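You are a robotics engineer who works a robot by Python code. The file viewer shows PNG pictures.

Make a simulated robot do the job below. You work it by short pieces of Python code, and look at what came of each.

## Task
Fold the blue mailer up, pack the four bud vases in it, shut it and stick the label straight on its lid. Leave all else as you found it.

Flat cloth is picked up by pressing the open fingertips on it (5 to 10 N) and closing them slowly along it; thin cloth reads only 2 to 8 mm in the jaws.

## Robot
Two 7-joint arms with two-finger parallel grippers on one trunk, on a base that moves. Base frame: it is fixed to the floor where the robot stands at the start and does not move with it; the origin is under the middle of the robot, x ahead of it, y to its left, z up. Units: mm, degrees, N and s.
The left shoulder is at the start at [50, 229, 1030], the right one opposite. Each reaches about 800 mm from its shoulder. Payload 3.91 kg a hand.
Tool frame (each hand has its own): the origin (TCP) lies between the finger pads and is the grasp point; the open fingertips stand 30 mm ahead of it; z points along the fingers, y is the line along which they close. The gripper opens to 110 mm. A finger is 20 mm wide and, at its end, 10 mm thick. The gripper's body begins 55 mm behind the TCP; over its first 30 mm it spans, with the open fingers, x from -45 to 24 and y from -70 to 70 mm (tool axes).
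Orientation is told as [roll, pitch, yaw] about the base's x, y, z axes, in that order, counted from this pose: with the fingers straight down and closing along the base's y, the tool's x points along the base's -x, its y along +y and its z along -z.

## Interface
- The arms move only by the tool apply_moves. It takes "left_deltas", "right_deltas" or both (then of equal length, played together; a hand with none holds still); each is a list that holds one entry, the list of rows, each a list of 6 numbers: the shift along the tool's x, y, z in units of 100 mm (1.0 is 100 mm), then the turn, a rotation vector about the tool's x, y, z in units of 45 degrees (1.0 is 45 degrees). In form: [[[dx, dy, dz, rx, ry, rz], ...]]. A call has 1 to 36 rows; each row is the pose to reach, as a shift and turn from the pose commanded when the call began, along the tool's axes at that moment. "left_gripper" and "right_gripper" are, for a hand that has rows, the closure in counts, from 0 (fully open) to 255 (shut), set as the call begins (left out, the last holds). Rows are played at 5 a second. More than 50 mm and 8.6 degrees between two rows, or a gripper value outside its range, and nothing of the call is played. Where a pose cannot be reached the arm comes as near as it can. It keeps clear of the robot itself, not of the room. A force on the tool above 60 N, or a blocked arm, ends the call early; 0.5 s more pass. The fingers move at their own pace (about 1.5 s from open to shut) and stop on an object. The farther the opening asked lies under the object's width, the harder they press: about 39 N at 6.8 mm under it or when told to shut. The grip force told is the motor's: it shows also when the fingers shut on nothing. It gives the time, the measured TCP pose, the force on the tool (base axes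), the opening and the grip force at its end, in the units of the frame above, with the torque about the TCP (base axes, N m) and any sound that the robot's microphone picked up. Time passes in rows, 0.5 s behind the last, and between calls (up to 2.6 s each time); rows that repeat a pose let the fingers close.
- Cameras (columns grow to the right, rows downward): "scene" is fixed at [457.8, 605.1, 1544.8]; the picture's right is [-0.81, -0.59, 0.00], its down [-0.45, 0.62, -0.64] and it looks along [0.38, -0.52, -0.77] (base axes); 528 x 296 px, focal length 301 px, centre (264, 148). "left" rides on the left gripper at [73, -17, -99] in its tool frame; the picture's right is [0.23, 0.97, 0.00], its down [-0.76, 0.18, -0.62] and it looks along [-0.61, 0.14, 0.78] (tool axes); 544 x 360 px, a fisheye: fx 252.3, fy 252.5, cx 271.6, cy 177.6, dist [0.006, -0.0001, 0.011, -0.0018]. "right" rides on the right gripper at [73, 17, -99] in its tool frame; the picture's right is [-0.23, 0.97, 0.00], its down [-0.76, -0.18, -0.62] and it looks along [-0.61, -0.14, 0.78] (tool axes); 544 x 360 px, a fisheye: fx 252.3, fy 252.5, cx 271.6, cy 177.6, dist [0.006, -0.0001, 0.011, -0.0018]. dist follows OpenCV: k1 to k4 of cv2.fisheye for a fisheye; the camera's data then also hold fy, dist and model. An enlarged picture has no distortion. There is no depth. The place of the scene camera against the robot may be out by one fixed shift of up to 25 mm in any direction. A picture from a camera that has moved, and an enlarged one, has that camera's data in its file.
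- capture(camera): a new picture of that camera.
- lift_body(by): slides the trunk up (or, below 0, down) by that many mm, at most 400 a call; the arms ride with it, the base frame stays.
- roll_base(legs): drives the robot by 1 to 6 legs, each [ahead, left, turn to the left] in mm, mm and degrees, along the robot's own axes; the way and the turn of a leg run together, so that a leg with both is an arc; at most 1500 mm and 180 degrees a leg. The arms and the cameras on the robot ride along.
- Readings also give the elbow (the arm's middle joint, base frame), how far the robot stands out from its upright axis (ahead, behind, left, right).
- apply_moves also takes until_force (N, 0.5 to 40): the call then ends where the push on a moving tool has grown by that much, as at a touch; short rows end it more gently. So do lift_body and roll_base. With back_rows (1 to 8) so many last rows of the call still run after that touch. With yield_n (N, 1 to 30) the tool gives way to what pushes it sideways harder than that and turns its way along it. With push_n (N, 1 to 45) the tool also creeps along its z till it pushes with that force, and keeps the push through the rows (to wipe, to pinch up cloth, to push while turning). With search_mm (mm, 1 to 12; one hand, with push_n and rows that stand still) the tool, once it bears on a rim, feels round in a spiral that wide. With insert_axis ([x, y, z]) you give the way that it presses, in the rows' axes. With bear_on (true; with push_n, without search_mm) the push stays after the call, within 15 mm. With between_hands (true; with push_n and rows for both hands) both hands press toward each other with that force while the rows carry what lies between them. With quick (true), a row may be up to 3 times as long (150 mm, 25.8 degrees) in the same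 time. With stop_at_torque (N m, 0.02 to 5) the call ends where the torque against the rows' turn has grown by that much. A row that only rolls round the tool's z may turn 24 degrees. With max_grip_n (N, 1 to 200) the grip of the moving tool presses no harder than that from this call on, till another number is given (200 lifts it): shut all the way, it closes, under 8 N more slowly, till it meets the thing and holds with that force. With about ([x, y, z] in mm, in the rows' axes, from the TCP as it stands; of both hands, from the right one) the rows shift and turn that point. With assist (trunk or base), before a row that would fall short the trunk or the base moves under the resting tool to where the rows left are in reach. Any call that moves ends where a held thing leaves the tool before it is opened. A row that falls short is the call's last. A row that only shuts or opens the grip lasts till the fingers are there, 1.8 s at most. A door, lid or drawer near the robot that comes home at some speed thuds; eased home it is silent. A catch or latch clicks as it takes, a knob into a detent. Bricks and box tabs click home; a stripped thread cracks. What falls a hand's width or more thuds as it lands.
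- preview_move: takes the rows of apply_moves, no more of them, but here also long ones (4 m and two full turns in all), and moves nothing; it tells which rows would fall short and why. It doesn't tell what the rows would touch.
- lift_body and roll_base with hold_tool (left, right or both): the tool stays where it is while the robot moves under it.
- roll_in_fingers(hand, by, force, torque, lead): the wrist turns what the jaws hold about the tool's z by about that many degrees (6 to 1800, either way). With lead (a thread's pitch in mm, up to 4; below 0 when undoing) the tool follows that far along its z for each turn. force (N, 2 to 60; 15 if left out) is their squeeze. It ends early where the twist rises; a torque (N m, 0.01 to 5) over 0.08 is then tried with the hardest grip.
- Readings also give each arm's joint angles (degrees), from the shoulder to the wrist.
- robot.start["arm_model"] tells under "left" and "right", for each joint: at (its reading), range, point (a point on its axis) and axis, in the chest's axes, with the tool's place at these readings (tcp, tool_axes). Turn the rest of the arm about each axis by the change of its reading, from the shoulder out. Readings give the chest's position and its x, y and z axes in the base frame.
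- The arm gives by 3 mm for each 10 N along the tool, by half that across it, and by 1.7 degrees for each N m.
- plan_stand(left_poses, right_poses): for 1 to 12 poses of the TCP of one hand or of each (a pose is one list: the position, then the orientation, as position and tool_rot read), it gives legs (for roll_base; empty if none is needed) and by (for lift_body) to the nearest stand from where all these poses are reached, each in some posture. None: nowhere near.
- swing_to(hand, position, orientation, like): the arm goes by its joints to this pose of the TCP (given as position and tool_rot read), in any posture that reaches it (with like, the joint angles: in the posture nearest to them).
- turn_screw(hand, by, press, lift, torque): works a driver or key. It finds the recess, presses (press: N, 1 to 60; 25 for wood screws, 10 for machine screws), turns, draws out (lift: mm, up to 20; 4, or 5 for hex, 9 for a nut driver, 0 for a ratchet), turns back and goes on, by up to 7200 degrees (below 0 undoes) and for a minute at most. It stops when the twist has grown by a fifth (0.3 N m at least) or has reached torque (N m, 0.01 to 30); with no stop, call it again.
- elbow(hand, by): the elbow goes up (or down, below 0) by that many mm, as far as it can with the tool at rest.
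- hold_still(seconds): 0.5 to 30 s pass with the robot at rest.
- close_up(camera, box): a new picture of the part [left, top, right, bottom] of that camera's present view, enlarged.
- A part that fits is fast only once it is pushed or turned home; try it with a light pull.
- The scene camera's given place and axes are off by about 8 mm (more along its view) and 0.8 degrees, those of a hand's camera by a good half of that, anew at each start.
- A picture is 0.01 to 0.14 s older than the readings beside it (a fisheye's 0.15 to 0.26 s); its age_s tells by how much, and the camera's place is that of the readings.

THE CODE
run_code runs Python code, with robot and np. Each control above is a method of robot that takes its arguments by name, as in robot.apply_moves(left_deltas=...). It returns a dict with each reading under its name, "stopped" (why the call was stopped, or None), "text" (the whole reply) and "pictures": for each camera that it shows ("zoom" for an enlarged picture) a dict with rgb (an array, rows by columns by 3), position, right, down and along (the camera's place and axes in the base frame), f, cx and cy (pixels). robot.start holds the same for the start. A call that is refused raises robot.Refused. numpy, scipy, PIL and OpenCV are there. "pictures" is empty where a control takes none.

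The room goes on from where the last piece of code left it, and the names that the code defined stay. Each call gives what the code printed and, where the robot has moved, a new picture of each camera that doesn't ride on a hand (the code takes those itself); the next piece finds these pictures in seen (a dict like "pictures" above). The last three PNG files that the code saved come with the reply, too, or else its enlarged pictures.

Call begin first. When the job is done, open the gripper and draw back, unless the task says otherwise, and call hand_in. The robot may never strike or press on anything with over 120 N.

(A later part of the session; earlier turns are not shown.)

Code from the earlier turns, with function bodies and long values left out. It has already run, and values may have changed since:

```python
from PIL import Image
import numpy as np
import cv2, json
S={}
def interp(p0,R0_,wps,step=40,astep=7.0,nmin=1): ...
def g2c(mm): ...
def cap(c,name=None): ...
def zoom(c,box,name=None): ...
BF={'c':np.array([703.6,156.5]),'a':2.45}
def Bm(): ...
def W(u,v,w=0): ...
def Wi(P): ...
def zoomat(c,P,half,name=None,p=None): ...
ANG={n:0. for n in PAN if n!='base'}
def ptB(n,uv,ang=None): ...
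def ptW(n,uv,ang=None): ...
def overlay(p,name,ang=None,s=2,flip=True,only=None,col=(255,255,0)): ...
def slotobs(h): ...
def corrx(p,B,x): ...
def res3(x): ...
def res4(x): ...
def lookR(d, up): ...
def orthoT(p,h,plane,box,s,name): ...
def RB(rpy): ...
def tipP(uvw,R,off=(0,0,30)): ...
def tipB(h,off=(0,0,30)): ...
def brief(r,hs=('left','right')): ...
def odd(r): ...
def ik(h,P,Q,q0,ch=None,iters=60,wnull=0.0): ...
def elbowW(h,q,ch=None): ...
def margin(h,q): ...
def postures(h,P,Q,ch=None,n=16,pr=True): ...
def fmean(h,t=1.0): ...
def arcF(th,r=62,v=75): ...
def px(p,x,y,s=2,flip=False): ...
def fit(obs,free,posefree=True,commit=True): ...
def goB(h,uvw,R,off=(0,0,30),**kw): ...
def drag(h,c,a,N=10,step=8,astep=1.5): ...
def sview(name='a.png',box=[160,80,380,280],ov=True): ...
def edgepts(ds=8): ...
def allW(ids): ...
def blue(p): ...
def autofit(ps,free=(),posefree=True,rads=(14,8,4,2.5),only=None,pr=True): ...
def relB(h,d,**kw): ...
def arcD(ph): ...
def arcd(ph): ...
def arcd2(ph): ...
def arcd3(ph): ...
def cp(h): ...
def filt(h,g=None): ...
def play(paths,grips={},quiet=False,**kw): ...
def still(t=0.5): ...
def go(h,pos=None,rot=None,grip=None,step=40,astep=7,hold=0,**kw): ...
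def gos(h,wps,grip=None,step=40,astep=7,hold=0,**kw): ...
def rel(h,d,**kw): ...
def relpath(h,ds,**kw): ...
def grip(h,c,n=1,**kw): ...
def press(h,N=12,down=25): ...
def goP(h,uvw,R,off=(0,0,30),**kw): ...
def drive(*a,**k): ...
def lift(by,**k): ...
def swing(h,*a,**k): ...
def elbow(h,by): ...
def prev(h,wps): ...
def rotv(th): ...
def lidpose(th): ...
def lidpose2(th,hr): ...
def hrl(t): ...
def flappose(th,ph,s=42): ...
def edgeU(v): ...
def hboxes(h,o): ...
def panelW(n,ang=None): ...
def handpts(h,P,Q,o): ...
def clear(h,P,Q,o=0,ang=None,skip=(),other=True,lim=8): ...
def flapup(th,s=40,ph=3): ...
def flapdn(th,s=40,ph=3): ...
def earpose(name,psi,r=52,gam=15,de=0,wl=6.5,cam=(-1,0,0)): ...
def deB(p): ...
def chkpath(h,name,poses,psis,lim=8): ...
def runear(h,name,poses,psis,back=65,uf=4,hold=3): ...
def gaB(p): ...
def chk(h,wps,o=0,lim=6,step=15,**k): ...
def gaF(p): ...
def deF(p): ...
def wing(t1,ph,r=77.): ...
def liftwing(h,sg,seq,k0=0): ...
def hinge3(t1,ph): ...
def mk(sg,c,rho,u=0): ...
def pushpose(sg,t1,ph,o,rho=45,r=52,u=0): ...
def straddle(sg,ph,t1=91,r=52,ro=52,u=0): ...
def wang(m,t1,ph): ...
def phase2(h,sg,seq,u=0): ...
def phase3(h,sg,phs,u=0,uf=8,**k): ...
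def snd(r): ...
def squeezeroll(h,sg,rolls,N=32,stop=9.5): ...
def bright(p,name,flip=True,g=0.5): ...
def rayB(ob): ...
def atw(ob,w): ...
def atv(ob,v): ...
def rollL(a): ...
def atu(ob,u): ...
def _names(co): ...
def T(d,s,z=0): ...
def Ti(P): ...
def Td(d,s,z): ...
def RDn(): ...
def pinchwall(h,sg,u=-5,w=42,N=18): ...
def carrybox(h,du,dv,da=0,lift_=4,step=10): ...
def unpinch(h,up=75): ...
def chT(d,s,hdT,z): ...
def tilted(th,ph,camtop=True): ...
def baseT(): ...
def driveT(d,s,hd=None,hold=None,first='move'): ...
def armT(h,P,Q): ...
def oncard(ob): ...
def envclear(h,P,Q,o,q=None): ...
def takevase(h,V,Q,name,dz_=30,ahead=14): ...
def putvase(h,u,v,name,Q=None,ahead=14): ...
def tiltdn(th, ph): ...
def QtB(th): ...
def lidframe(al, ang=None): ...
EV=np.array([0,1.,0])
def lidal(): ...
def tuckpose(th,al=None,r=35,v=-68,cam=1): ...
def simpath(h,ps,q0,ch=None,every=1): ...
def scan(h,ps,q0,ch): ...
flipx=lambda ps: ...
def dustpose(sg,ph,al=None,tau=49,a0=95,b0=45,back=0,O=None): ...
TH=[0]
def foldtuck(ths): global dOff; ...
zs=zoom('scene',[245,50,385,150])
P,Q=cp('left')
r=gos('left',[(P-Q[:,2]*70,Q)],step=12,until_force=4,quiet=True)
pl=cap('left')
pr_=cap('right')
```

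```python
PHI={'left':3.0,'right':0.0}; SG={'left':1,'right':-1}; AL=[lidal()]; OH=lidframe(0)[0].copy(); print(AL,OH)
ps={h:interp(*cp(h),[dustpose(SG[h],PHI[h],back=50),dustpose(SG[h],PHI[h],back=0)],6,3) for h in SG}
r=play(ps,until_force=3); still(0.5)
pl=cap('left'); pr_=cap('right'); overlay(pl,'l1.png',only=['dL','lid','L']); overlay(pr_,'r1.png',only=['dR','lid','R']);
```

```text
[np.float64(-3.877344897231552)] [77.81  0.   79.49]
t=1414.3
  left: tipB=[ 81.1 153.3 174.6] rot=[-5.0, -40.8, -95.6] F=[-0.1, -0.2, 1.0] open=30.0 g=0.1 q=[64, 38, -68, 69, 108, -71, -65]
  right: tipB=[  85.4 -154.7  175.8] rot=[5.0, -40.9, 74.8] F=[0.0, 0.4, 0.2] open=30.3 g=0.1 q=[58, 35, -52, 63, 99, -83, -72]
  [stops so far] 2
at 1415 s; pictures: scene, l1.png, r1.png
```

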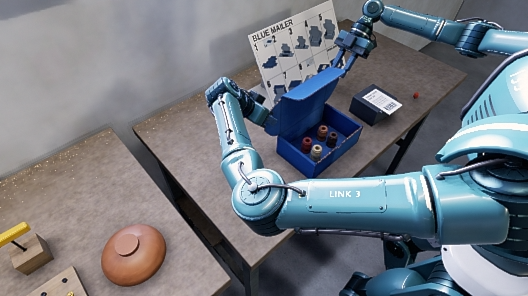

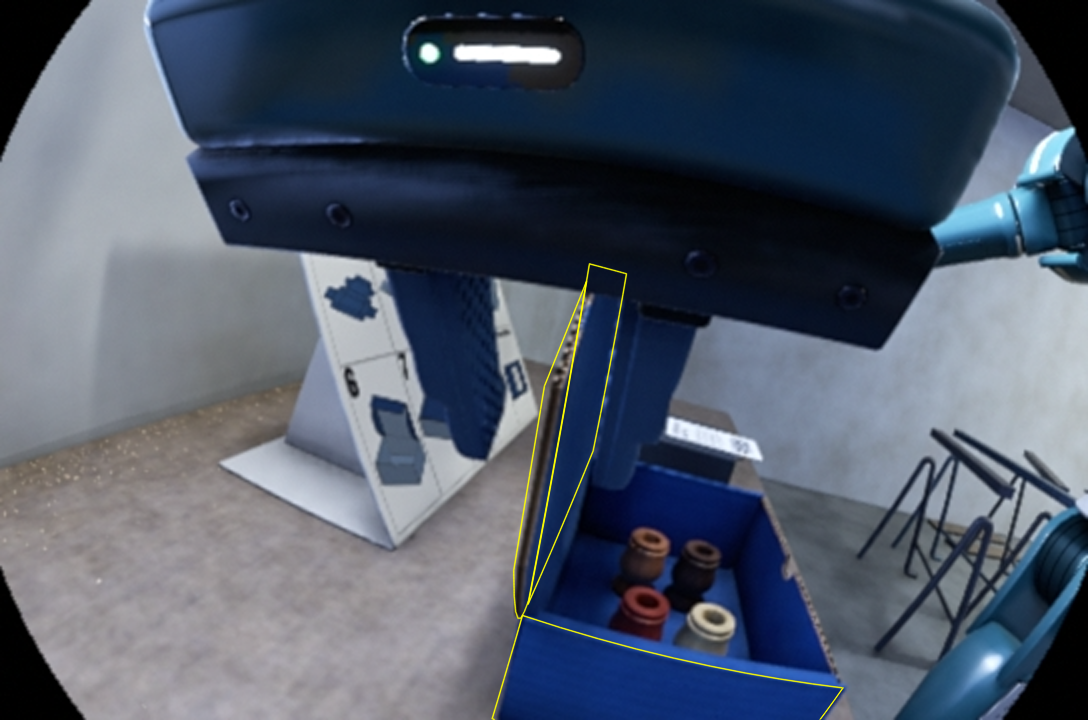

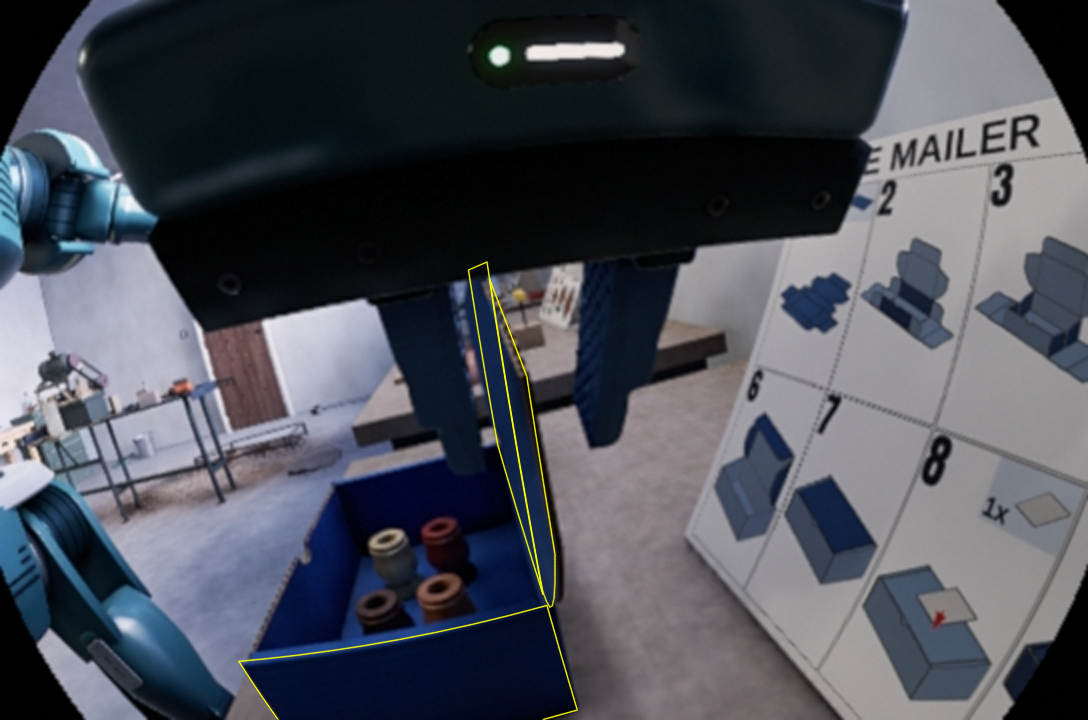

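```python
r=play({h:[cp(h)]*8 for h in SG},{'left':255,'right':255},quiet=True,max_grip_n=18); r=still(1)
print([(S[h+'_opening'],S[h+'_grasp_force'],(Bm().T@np.array(r[h+'_mean force'])).round(1)) for h in SG])
DO={h:np.zeros(3) for h in SG}
def dustmove(seq,gain=0.12,uf=10):
    for ph,al in seq:
        n=max(2,int(max(abs(ph-PHI['right'])/2.5,abs(al-AL[0])/1.5))+1); ps={}
        for h in SG:
            ps[h]=[]
            for k in range(1,n+1):
                P,Q=dustpose(SG[h],PHI[h]+(ph-PHI[h])*k/n,AL[0]+(al-AL[0])*k/n,O=OH); ps[h].append((P+Bm()@DO[h],Q))
            ps[h].append(ps[h][-1])
        r=play(ps,quiet=True,until_force=uf); s1=snd(r); r2=still(0.5); AL[0]=al
        out=f'{ph} {al:.0f} '
        for h in SG:
            PHI[h]=ph; f=Bm().T@np.array(r2[h+'_mean force']); out+=f" | {h[0]} F{f.round(1)} off{DO[h].round(1)} o{S[h+'_opening']} q{np.round(S[h+'_joint angles']).astype(int).tolist()}"
            DO[h]=DO[h]+np.clip(f*gain,-1,1)
        print(out,r['stopped'] or '',s1,snd(r2))
        if r['stopped']: return False
    return True
def lookflaps(n=('l1.png','r1.png')):
    ang={**ANG,'dL':PHI['left'],'dR':PHI['right'],'lid':AL[0]+90-ANG['B']}
    a=cap('left'); b=cap('right'); overlay(a,n[0],ang=ang,only=['dL','lid','L','tuck','F']); overlay(b,n[1],ang=ang,only=['dR','lid','R','tuck','F']); return a,b
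dustmove([(p_,AL[0]) for p_ in (10,20,30,40,50)]); lookflaps();
```

```text
[(2.2, 21.0, array([ 0.3, -0.8,  0.4])), (2.3, 20.7, array([ 0.4,  0.6, -0.1]))]
10 -4  | l F[ 0.5 -2.1 -0.5] off[0. 0. 0.] o2.2 q[63, 42, -69, 78, 104, -64, -55] | r F[0.4 1.9 2.3] off[0. 0. 0.] o2.4 q[54, 41, -53, 75, 98, -74, -59]  [] []
20 -4  | l F[ 0.3  0.1 -1. ] off[ 0.1 -0.3 -0.1] o2.3 q[61, 46, -70, 87, 97, -57, -39] | r F[-1.3 -1.7  3. ] off[0.  0.2 0.3] o2.4 q[51, 46, -53, 85, 93, -66, -45]  [] []
30 -4  | l F[ 0.4 -0.4 -0.3] off[ 0.1 -0.2 -0.2] o2.4 q[61, 49, -72, 96, 87, -51, -20] | r F[0.  0.5 0.8] off[-0.1  0.   0.6] o2.4 q[48, 49, -53, 94, 85, -60, -28]  [] []
40 -4  | l F[ 0.  -0.5 -1. ] off[ 0.2 -0.3 -0.2] o2.7 q[62, 50, -76, 103, 74, -48, 1] | r F[-0.5  0.4  1.3] off[-0.1  0.1  0.7] o2.4 q[47, 51, -54, 102, 74, -57, -10]  [] []
50 -4  | l F[-0.2 -1.9 -1.9] off[ 0.2 -0.3 -0.3] o2.7 q[61, 49, -75, 108, 59, -52, 22] | r F[0.2 2.4 0.6] off[-0.2  0.1  0.9] o2.4 q[46, 51, -56, 108, 62, -57, 8]  [] []
at 1430 s; pictures: scene, l1.png, r1.png
```

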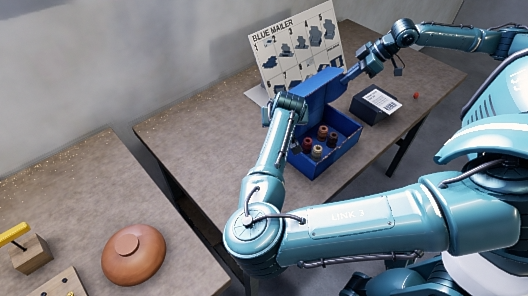

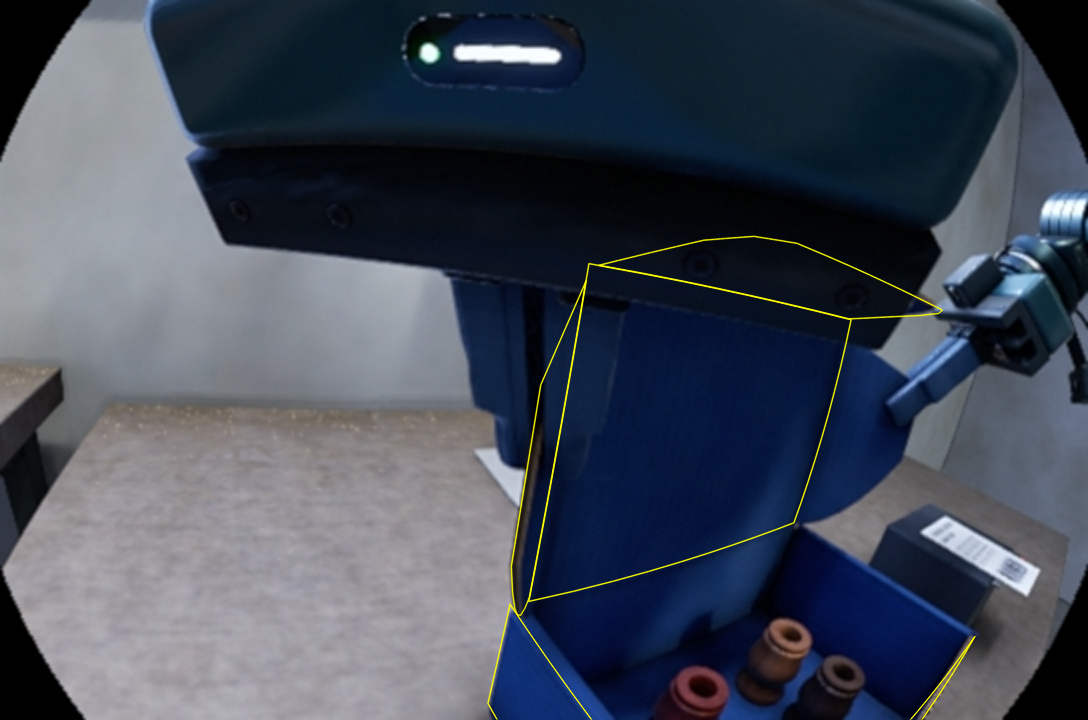

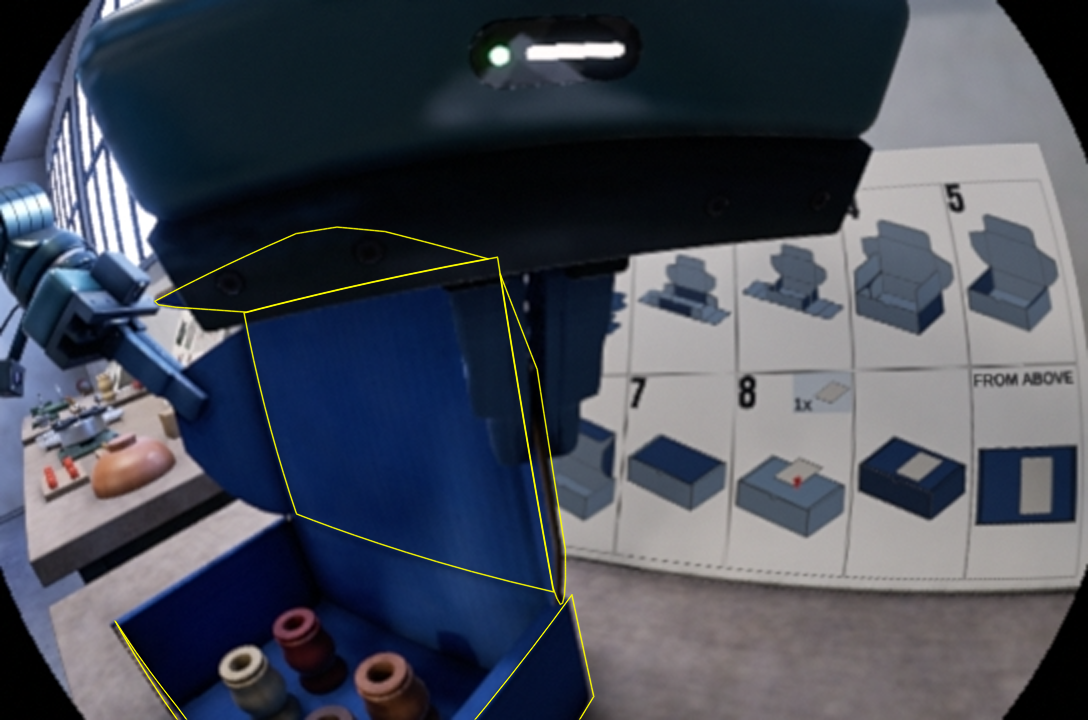

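```python
dustmove([(p_,AL[0]) for p_ in (60,70,80,88,95)]); lookflaps()
a=zoomat('left',W(50,110,90),40); b=zoomat('right',W(50,-110,90),40)
def pair(a,b,name,g=0.55,flip=True):
    ims=[]
    for p_ in (a,b):
        x=p_['rgb'].astype(float); x=(np.clip(x/np.percentile(x,99.5),0,1)**g*255).astype(np.uint8)
        ims.append(cv2.resize(x[::-1,::-1] if flip else x,(700,700),interpolation=cv2.INTER_CUBIC))
    Image.fromarray(np.hstack(ims)).save(name)
pair(a,b,'z1.png')
```

```text
60 -4  | l F[ 0.3 -2.  -1.2] off[ 0.1 -0.6 -0.6] o2.7 q[59, 47, -74, 112, 47, -59, 39] | r F[-0.5  2.3  0.6] off[-0.1  0.4  1. ] o2.4 q[44, 49, -56, 113, 49, -62, 26]  [] []
70 -4  | l F[-0.3 -0.7 -0.6] off[ 0.2 -0.8 -0.7] o2.7 q[58, 42, -74, 114, 38, -68, 53] | r F[-0.5  0.6  0.8] off[-0.2  0.7  1. ] o2.4 q[43, 45, -56, 115, 39, -70, 39]  [] []
80 -4  | l F[-0.3  0.  -0.6] off[ 0.1 -0.9 -0.8] o2.7 q[57, 37, -74, 114, 32, -78, 64] | r F[-0.4  0.4 -0.4] off[-0.3  0.8  1.1] o2.4 q[43, 40, -56, 116, 30, -80, 51]  [] []
88 -4  | l F[-0.7 -3.   2. ] off[ 0.1 -0.9 -0.8] o2.7 q[58, 32, -75, 112, 28, -85, 72] | r F[-0.1  2.6 -1.8] off[-0.3  0.8  1.1] o2.4 q[44, 35, -58, 116, 25, -87, 59]  [] []
95 -4  | l F[-0.1 -2.9  2. ] off[-0.  -1.3 -0.6] o2.7 q[57, 28, -75, 110, 26, -91, 78] | r F[-0.1  3.1 -0.8] off[-0.3  1.1  0.9] o2.6 q[44, 31, -59, 114, 20, -93, 65]  [] []
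at 1439 s; pictures: scene, l1.png, r1.png, z1.png
```

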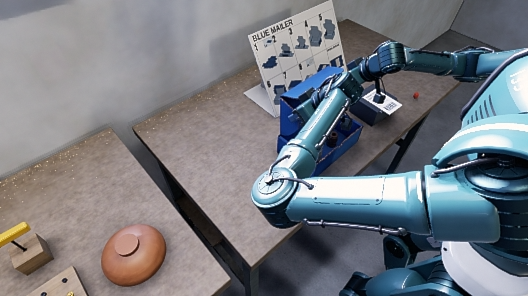

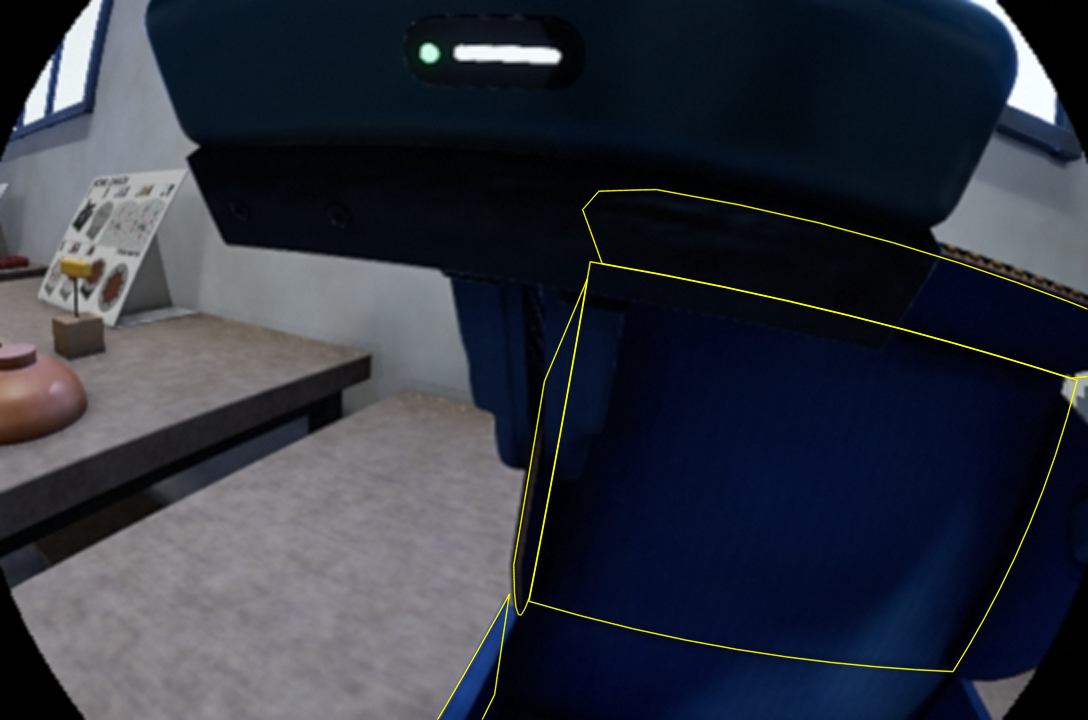

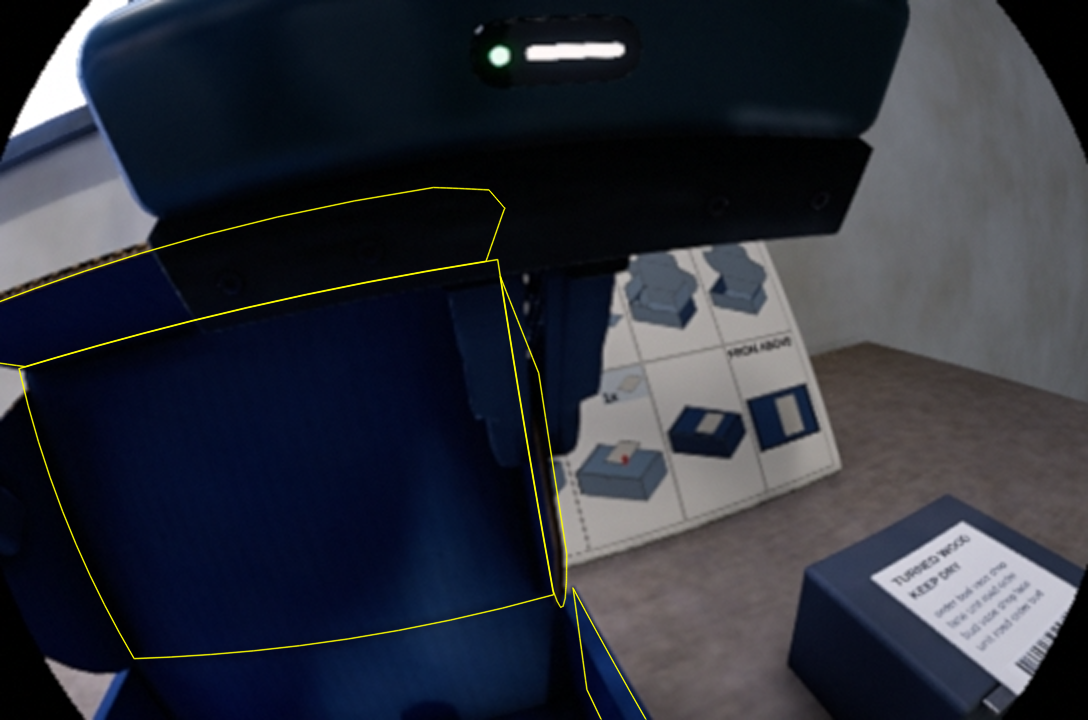

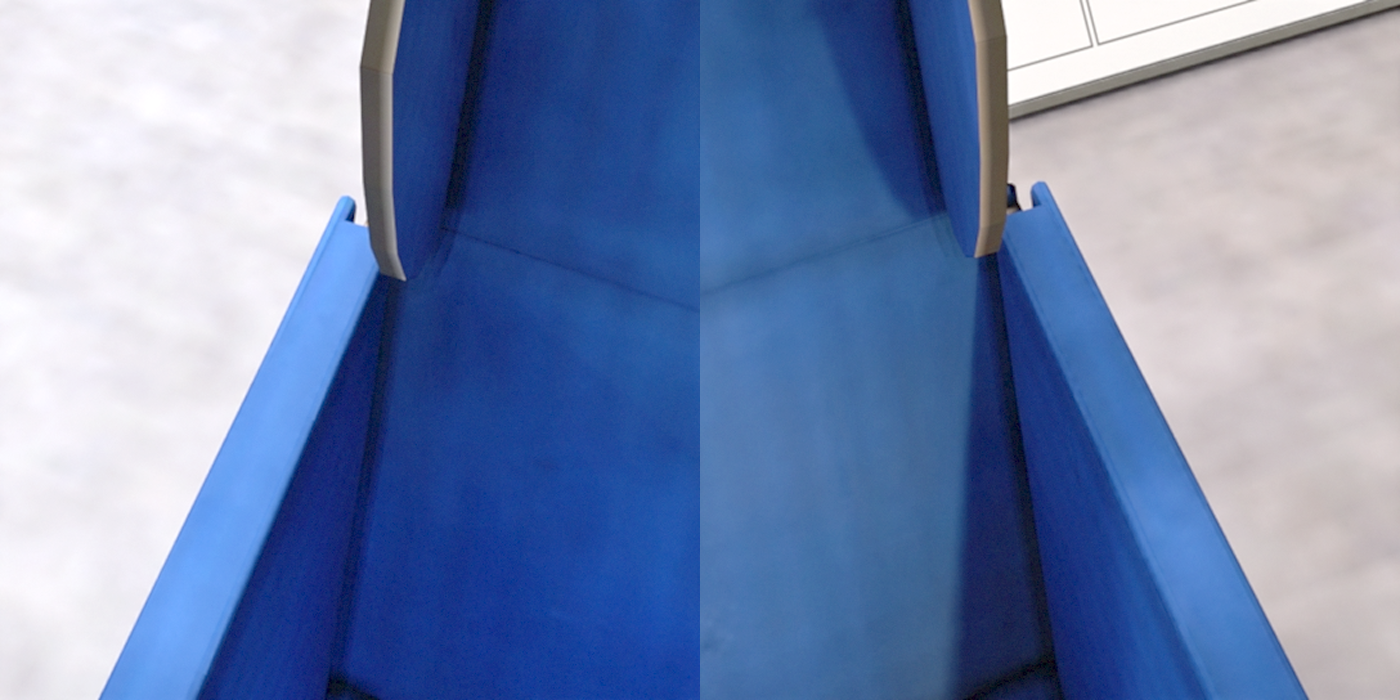

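```python
ok=dustmove([(95,a_) for a_ in (2,8,14,20,26)]); lookflaps()
a=zoomat('left',W(50,110,85),45); b=zoomat('right',W(50,-110,85),45); pair(a,b,'z1.png')
```

```text
95 2  | l F[-0.8 -1.8  0.1] off[-0.  -1.6 -0.4] o2.7 q[55, 29, -78, 114, 18, -91, 82] | r F[ 0.   1.  -0.4] off[-0.3  1.5  0.8] o2.7 q[41, 32, -61, 118, 12, -91, 69]  [] []
95 8  | l F[ 0.1 -1.7  2.7] off[-0.1 -1.8 -0.4] o2.7 q[52, 30, -81, 117, 8, -91, 86] | r F[-0.3  1.8 -0.4] off[-0.3  1.6  0.7] o2.7 q[38, 34, -64, 120, 2, -88, 72]  [] []
95 14  | l F[-0.5 -0.6  0. ] off[-0.1 -2.  -0. ] o2.7 q[51, 30, -86, 118, -2, -91, 90] | r F[ 0.1 -0.7  0.4] off[-0.4  1.8  0.7] o2.7 q[34, 35, -68, 122, -8, -85, 76]  [] []
95 20  | l F[ 1.8 -0.3 -0.1] off[-0.2 -2.1 -0. ] o2.7 q[48, 31, -90, 118, -12, -91, 94] | r F[-0.3  0.4  0.7] off[-0.4  1.7  0.7] o2.7 q[32, 36, -72, 122, -18, -82, 82]  [] []
95 26  | l F[-0.6 -1.2 -1. ] off[ 0.  -2.1 -0. ] o2.7 q[46, 30, -93, 116, -22, -91, 98] | r F[0.7 0.5 1.8] off[-0.4  1.8  0.8] o2.7 q[28, 37, -74, 120, -30, -80, 87]  [] []
at 1449 s; pictures: scene, l1.png, r1.png, z1.png
```

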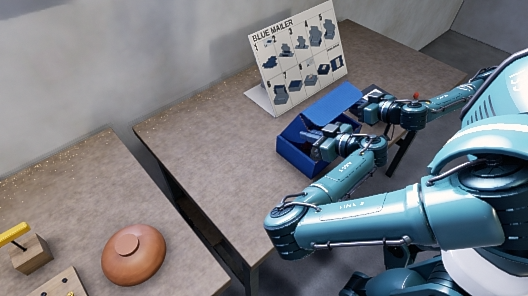

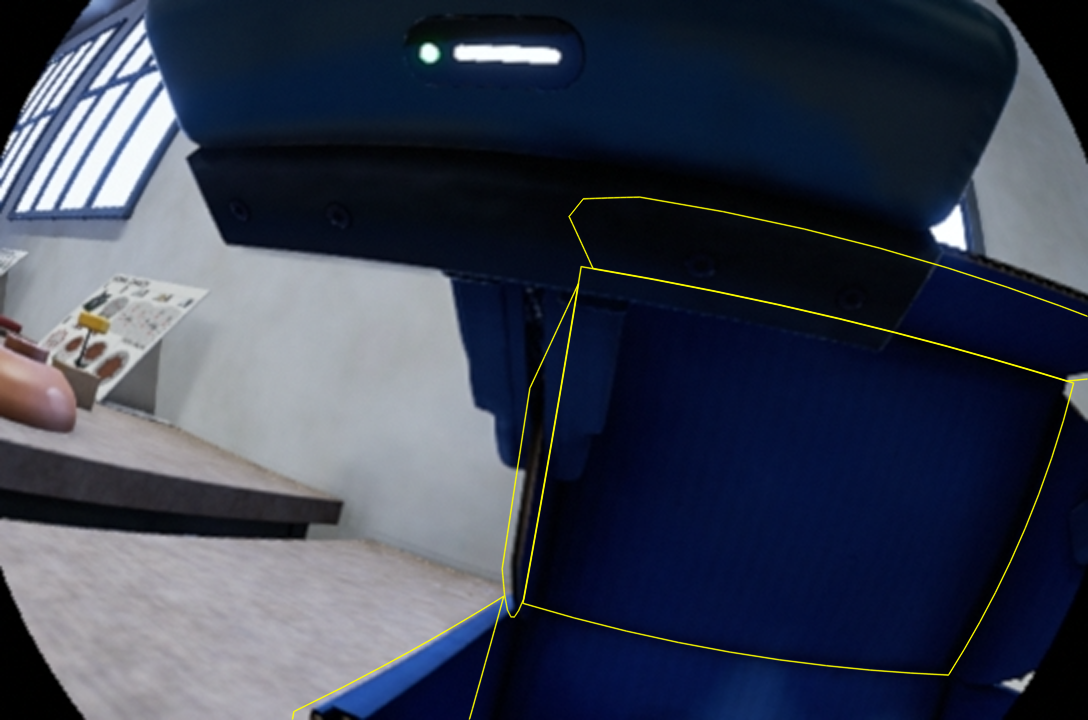

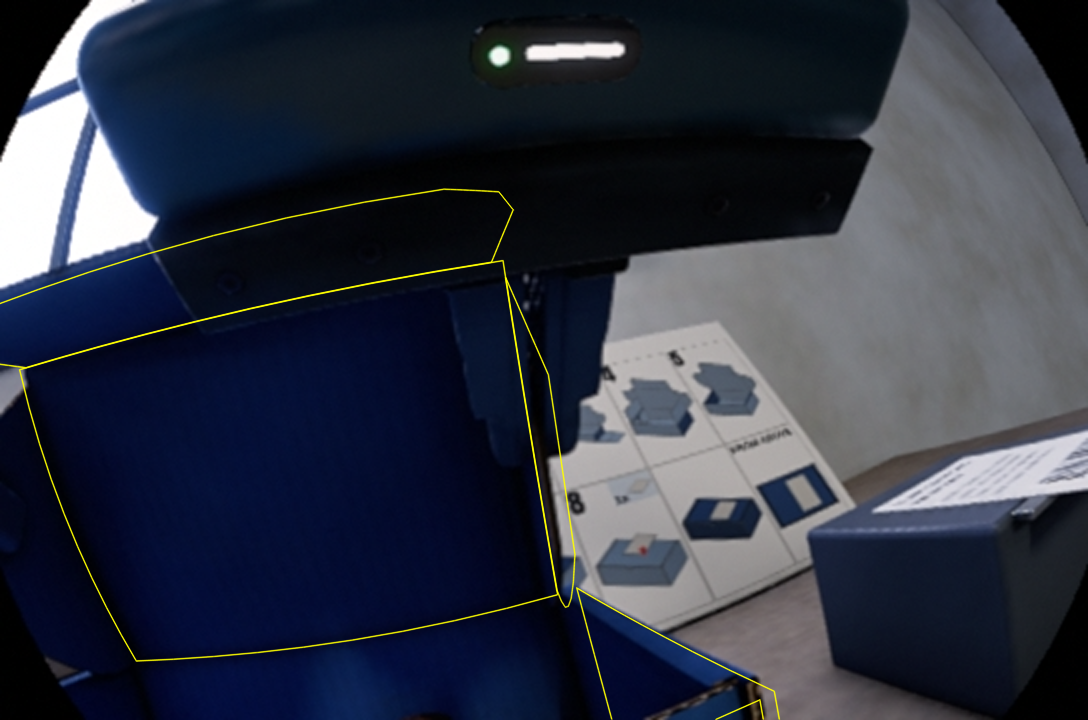

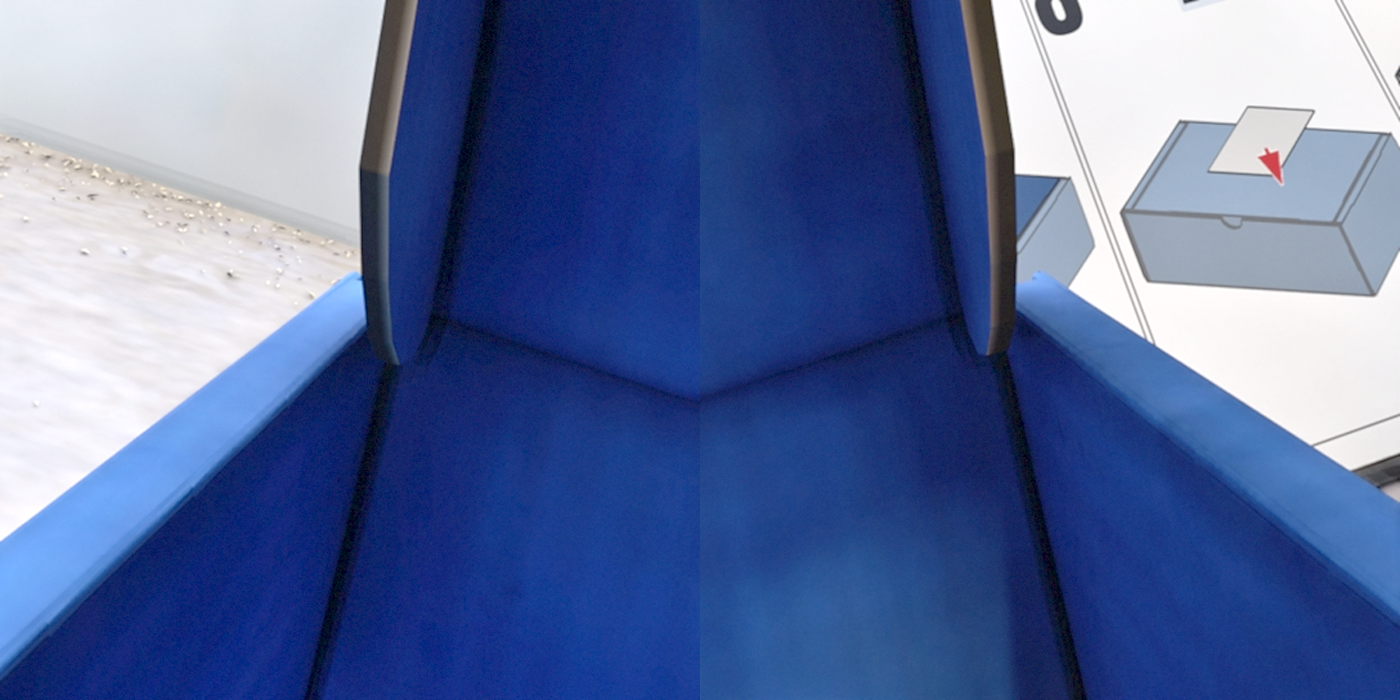

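```python
ok=dustmove([(95,32),(94,38),(94,42),(93,45)],uf=7); lookflaps()
print(Wi(np.array(S['left_elbow'])),Wi(np.array(S['right_elbow'])))
zs=zoom('scene',[250,60,410,190],'z1.png')
```

```text
95 32  | l F[ 0.9  0.6 -0.1] off[-0.  -2.3 -0.2] o2.7 q[44, 29, -97, 113, -32, -92, 102] | r F[ 0.4 -1.1  1.3] off[-0.3  1.9  1. ] o2.7 q[25, 36, -77, 117, -40, -78, 92]  [] []
94 38  | l F[1.4 1.5 2.6] off[ 0.1 -2.2 -0.2] o2.7 q[42, 29, -100, 109, -41, -92, 106] | r F[-0.6 -0.5 -1.5] off[-0.3  1.7  1.2] o2.7 q[23, 36, -79, 113, -51, -77, 98]  [] []
94 42  | l F[ 1.4 -0.7  1.4] off[ 0.2 -2.   0.1] o2.7 q[40, 28, -102, 106, -46, -92, 109] | r F[-0.9 -0.2 -0. ] off[-0.3  1.7  1. ] o2.7 q[23, 36, -81, 109, -57, -77, 103]  [] []
93 45  | l F[ 0.2 -1.1  0.6] off[ 0.4 -2.1  0.3] o2.7 q[40, 27, -104, 103, -50, -93, 112] | r F[-0.9  1.5 -0.6] off[-0.5  1.6  1. ] o2.7 q[22, 36, -82, 107, -62, -77, 106]  [] []
[-240.24  372.72  248.3 ] [-318.62 -370.4   223.5 ]
at 1456 s; pictures: scene, l1.png, r1.png, z1.png
```

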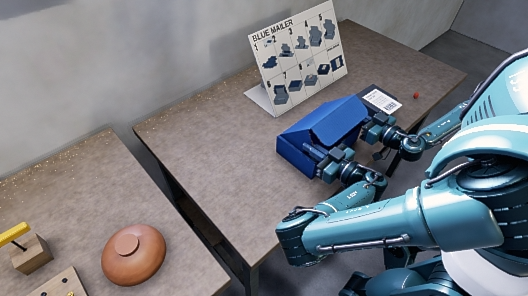

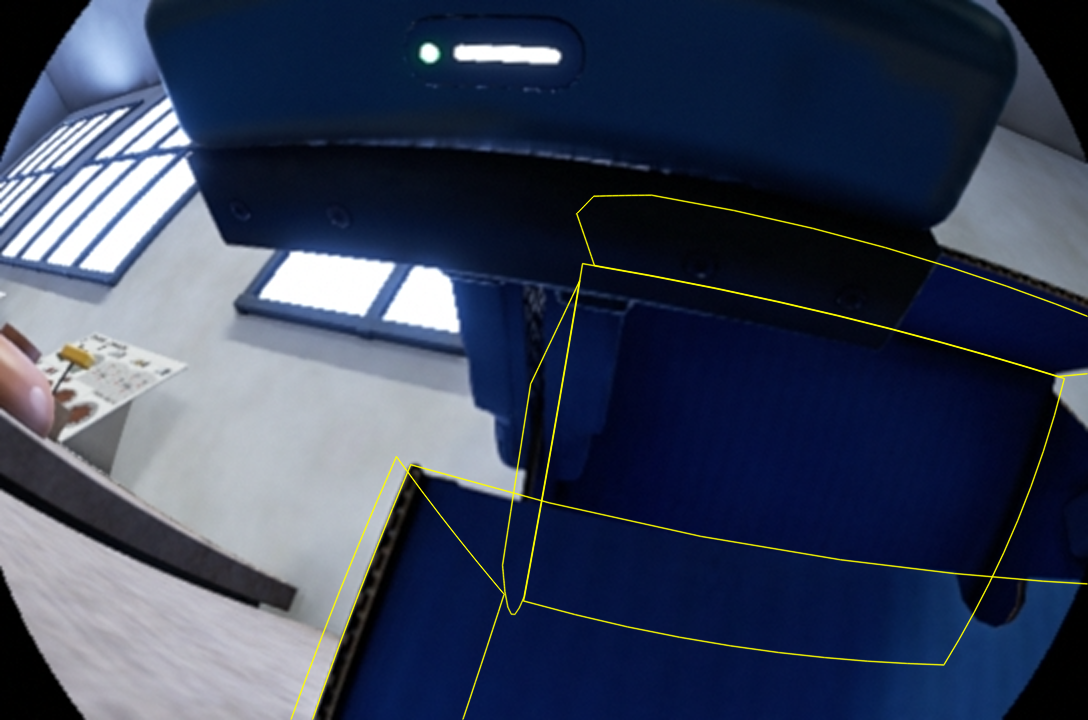

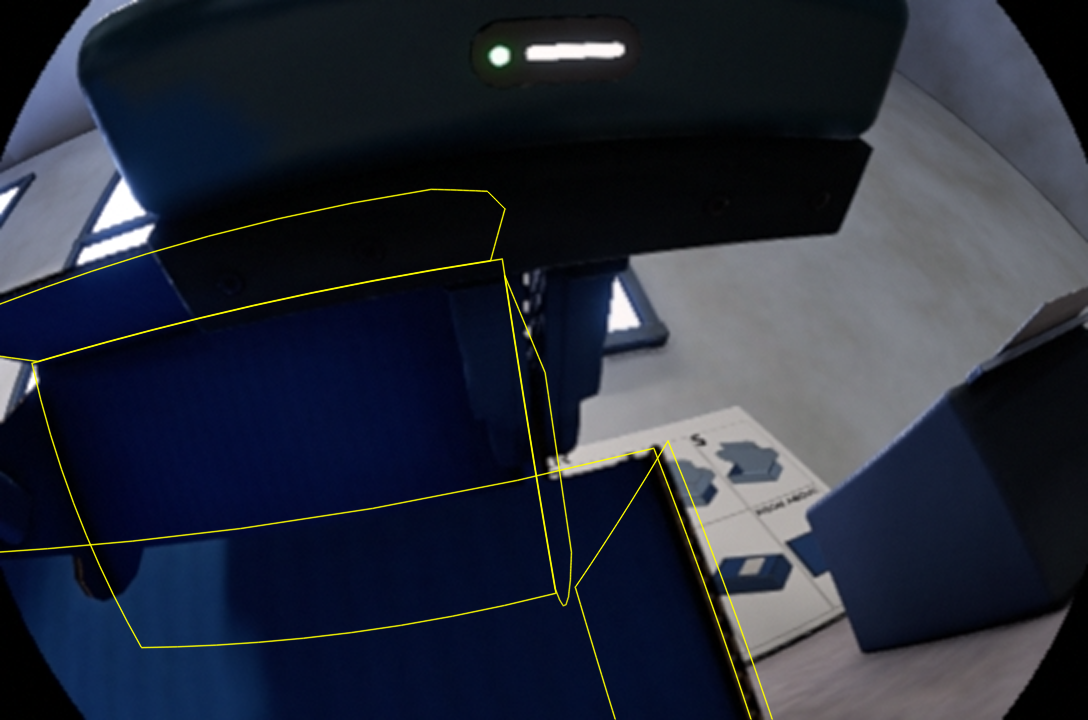

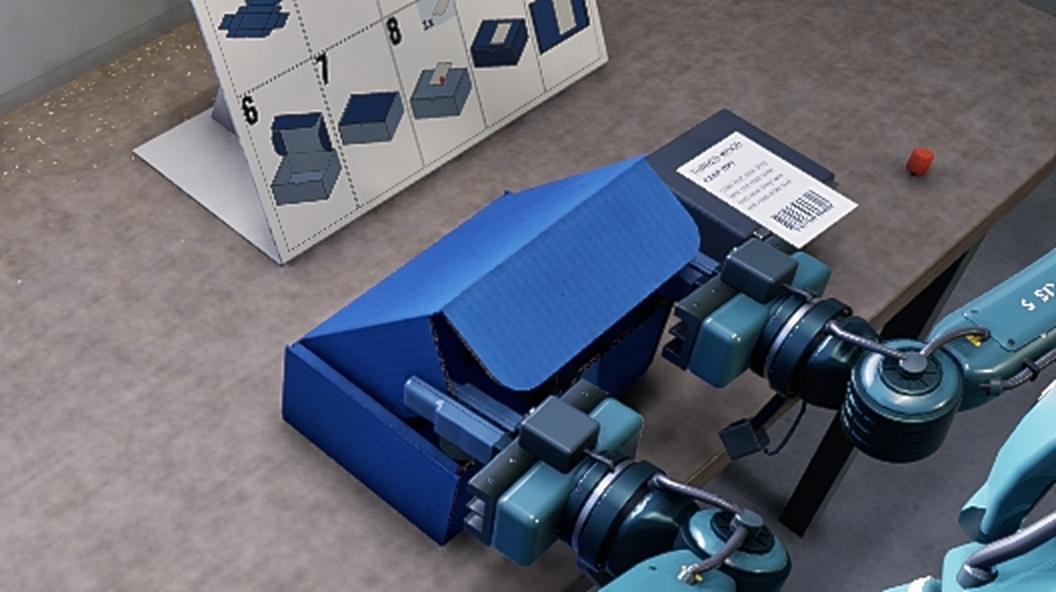

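```python
ok=dustmove([(91,45)],uf=7)
r=play({h:[cp(h)]*6 for h in SG},{'left':g2c(18),'right':g2c(18)},quiet=True); print(snd(r)); r=still(1); print(snd(r),[(S[h+'_opening'],(Bm().T@np.array(r[h+'_mean force'])).round(1)) for h in SG])
ps={h:interp(*cp(h),[(cp(h)[0]-cp(h)[1][:,2]*85,cp(h)[1])],8) for h in SG}
r=play(ps,until_force=4); still(0.5)
ANG.update(dL=90,dR=90,lid=36+90-ANG['B'])
pl=cap('left'); pr_=cap('right'); zs=zoom('scene',[250,60,410,190]); overlay(zs,'z1.png',flip=False,only=['lid','tuck','L','F','dL']);
```

```text
91 45  | l F[ 0.8 -0.8  0.2] off[ 0.4 -2.2  0.4] o2.7 q[41, 28, -105, 104, -50, -92, 111] | r F[-0.7  0.7  0.2] off[-0.6  1.8  0.9] o2.7 q[22, 37, -83, 107, -62, -76, 106]  [] []
[]
[] [(18.2, array([ 0.1,  0.2, -0.2])), (18.2, array([0.1, 0. , 0. ]))]
t=1464.2
  left: tipB=[-106.5  105.2  120.9] rot=[-13.4, -86.0, 2.7] F=[-0.5, -0.1, -0.4] open=18.2 g=0.1 q=[30, 30, -106, 112, -62, -99, 105]
  right: tipB=[-106.3 -107.2  122. ] rot=[10.9, -85.9, -23.6] F=[-0.1, 0.0, 0.1] open=18.2 g=0.1 q=[14, 39, -88, 115, -71, -85, 103]
  [stops so far] 2
at 1465 s; pictures: scene, z1.png
```

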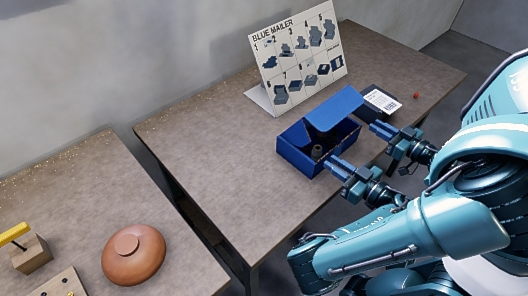

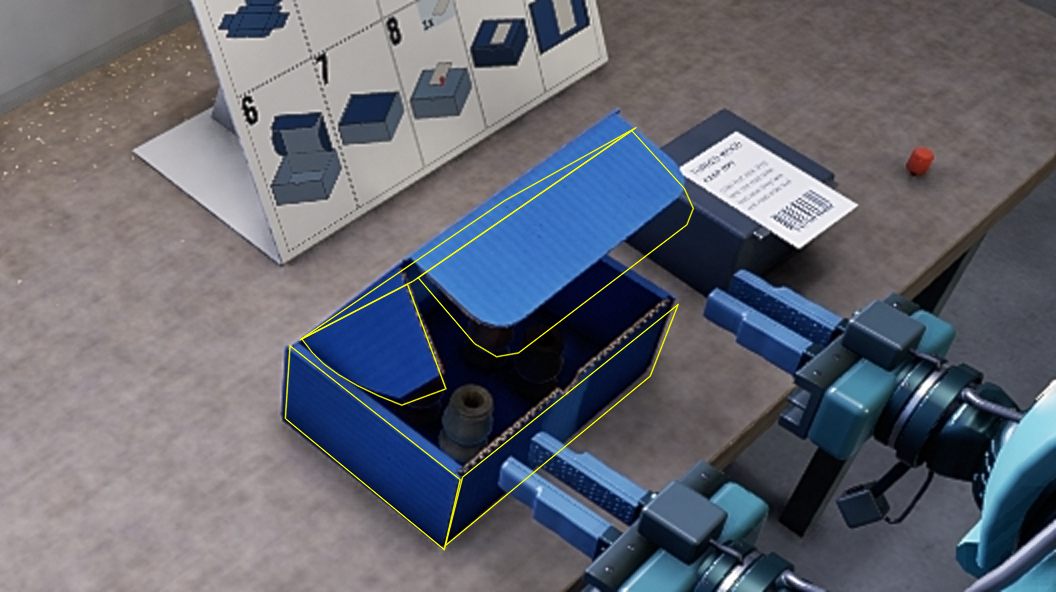

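```python
ANG['lid']=29+90-ANG['B']; autofit([zs],free=('lid','tuck'),posefree=False,rads=(12,6,3))
def vpose(al,fo,r=42,up=0,v=-45,extra=0):
    O,a,b=lidframe(al); C=O+a*149.7+EV*v; t=a*np.cos(np.radians(fo))+b*np.sin(np.radians(fo))
    z=t-a; z/=np.linalg.norm(z); hf=np.radians(180-fo)/2
    o=2*(r*np.sin(hf)+1.15*np.cos(hf)); dep=r*np.cos(hf)-1.15*np.sin(hf)
    Q=Bm()@lookR(z,-EV); return (tipP(C+z*(dep-up),Q),Q),o
# left: side camera
Qc=Bm()@lookR((0,-0.55,-0.83),(0,1,-0.66)); Pc=W(-60,250,120)
wl=[(cp('left')[0]+Bm()@np.array([0,60,110]),Bm()@lookR((0.8,-0.15,-0.6),(-0.6,0,-0.8))),(W(-80,260,220),Bm()@lookR((0.3,-0.5,-0.8),(-0.6,0.6,-0.6))),(Pc,Qc)]
(Pv,Qv),o=vpose(lidal(),ANG['tuck'],up=70)
wr=[(cp('right')[0]+Bm()@np.array([-10,-60,110]),Bm()@lookR((0.8,0.15,-0.6),(-0.6,0,-0.8))),(W(-70,-170,320),Bm()@lookR((0.2,0.1,-0.95),(-0.6,-0.75,0))),(Pv,Qv)]
print(chk('left',wl,18,lim=15),chk('right',wr,85,lim=15),o)
if prev('left',wl): gos('left',wl,step=25,grip=0)
if prev('right',wr): gos('right',wr,step=25,grip=g2c(86))
still(0.5); pl=cap('left'); pr_=cap('right'); autofit([pl,pr_],free=('lid','tuck','B'),rads=(6,4,2.5)); overlay(pl,'l1.png'); overlay(pr_,'r1.png'); print(lidal())
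```

```text
fit [681.49 -28.15] -11.54 {'lid': (31.3, 45), 'tuck': (75.9, 60)} n 256 med 0.6
left clearance {}
right clearance {}
{} {} 67.65254253111466
left left hand would fall short: row 1, 2, 3 (row 1: joint 4 at its end (1 is at the shoulder); short by 36.0 mm and 10.0 degrees; another posture of the arm reaches the last pose; with assist the robot looks for a place from which the rows are in reach)
right right hand would fall short: row 1, 2, 3 (row 1: joint 4 at its end (1 is at the shoulder); short by 47.0 mm and 13.0 degrees; another posture of the arm reaches the last pose; with assist the robot looks for a place from which the rows are in reach)
fit [694.69 -30.94] -11.87 {'lid': (23.5, 4), 'tuck': (73.1, 58), 'B': (96.9, 3)} n 126 med 0.49
30.385205338556204
at 1465 s; pictures: scene, l1.png, r1.png
```

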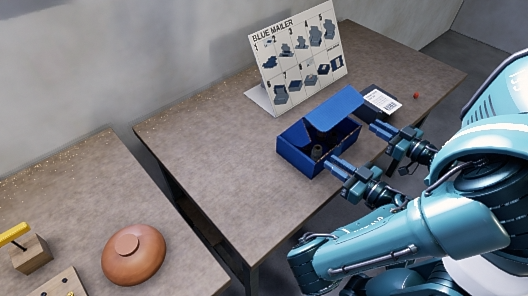

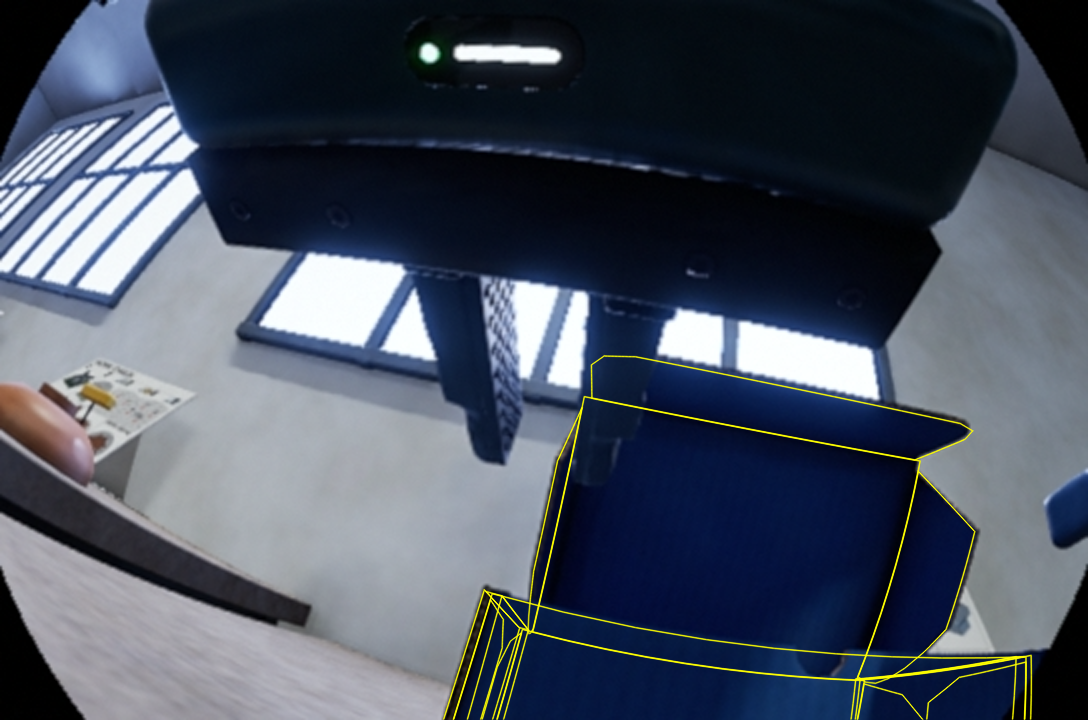

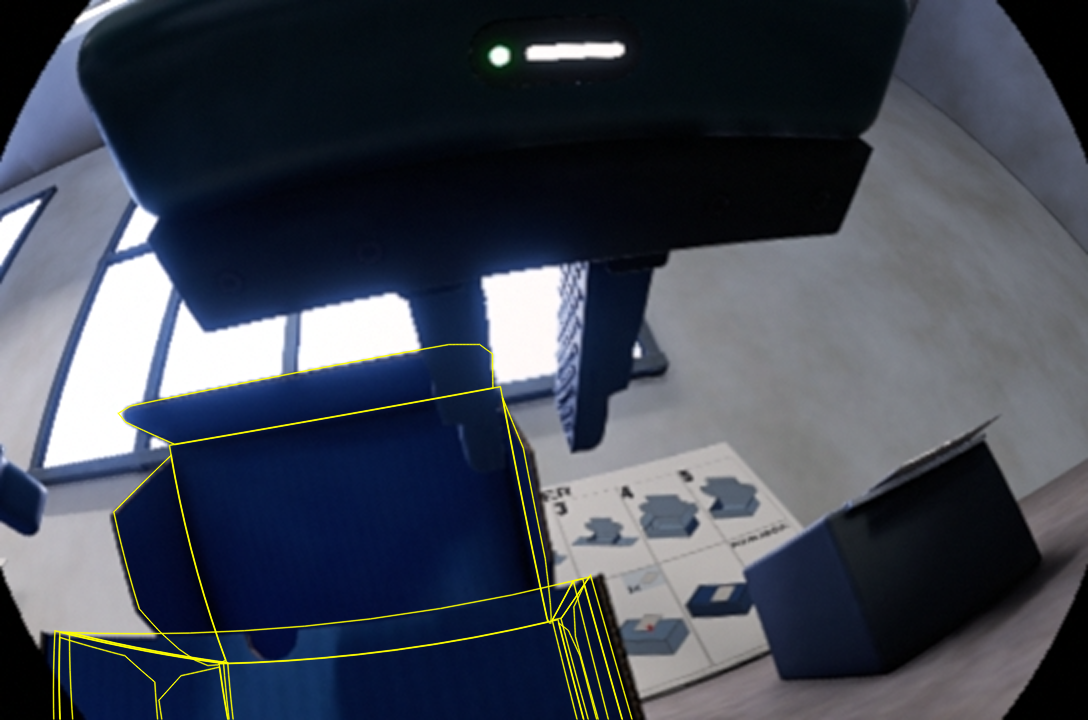

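```python
BF['c']=np.array([681.49,-28.15]); BF['a']=-11.54; ANG.update(B=88.9,lid=31.3,tuck=75.9)
driveT(-420,20,None,hold='both')
wl=[(cp('left')[0]+Bm()@np.array([0,60,70]),Bm()@lookR((0.8,-0.15,-0.6),(-0.6,0,-0.8))),(W(-80,250,200),Bm()@lookR((0.3,-0.5,-0.8),(-0.6,0.6,-0.6))),(Pc,Qc)]
wr=[(cp('right')[0]+Bm()@np.array([0,-60,90]),Bm()@lookR((0.8,0.15,-0.6),(-0.6,0,-0.8))),(W(-70,-170,300),Bm()@lookR((0.2,0.1,-0.95),(-0.6,-0.75,0)))]
if not chk('left',wl,18,lim=12) and prev('left',wl): gos('left',wl,step=25,grip=0)
if not chk('right',wr,85,lim=12) and prev('right',wr): gos('right',wr,step=25,grip=g2c(86))
driveT(-270,20,None,hold='both')
```

```text
baseT [-425.24   17.88    2.  ] None [] chest z 1247.4
   left T [ 28.22 121.13 903.9 ] elbow [-210.23  382.6  1026.  ] [39, 28, -97, 100, -50, -84, 109] 18.2
   right T [ 36.08 -91.54 903.7 ] elbow [-243.95 -365.54 1012.5 ] [26, 36, -81, 104, -58, -73, 106] 18.2
left clearance {}
left every row is in reach
t=1472.9
  left: tipB=[-62.4 234.4  96.7] rot=[0.3, -33.2, -101.5] F=[-0.3, 0.0, 0.5] open=110.0 g=0.0 q=[70, 45, -92, 68, 117, -59, -80]
  [stops so far] 2
right clearance {}
right every row is in reach
t=1476.2
  right: tipB=[ -63.7 -165.   271.6] rot=[-5.5, -11.7, 41.3] F=[0.7, -0.4, 0.1] open=86.1 g=0.0 q=[81, 44, -74, 96, 79, -88, -2]
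  [stops so far] 2
baseT [-265.04   23.87    2.2 ] None [] chest z 1252.0
   left T [103.6  268.26 900.5 ] elbow [-112.5   539.33 1195.2 ] [67, 68, -99, 108, 105, -45, -65] 110.0
   right T [ 110.53 -151.1  1081.6 ] elbow [ -26.1  -453.83 1218.5 ] [77, 59, -72, 132, 80, -90, 19] 86.1
at 1480 s; pictures: scene
```

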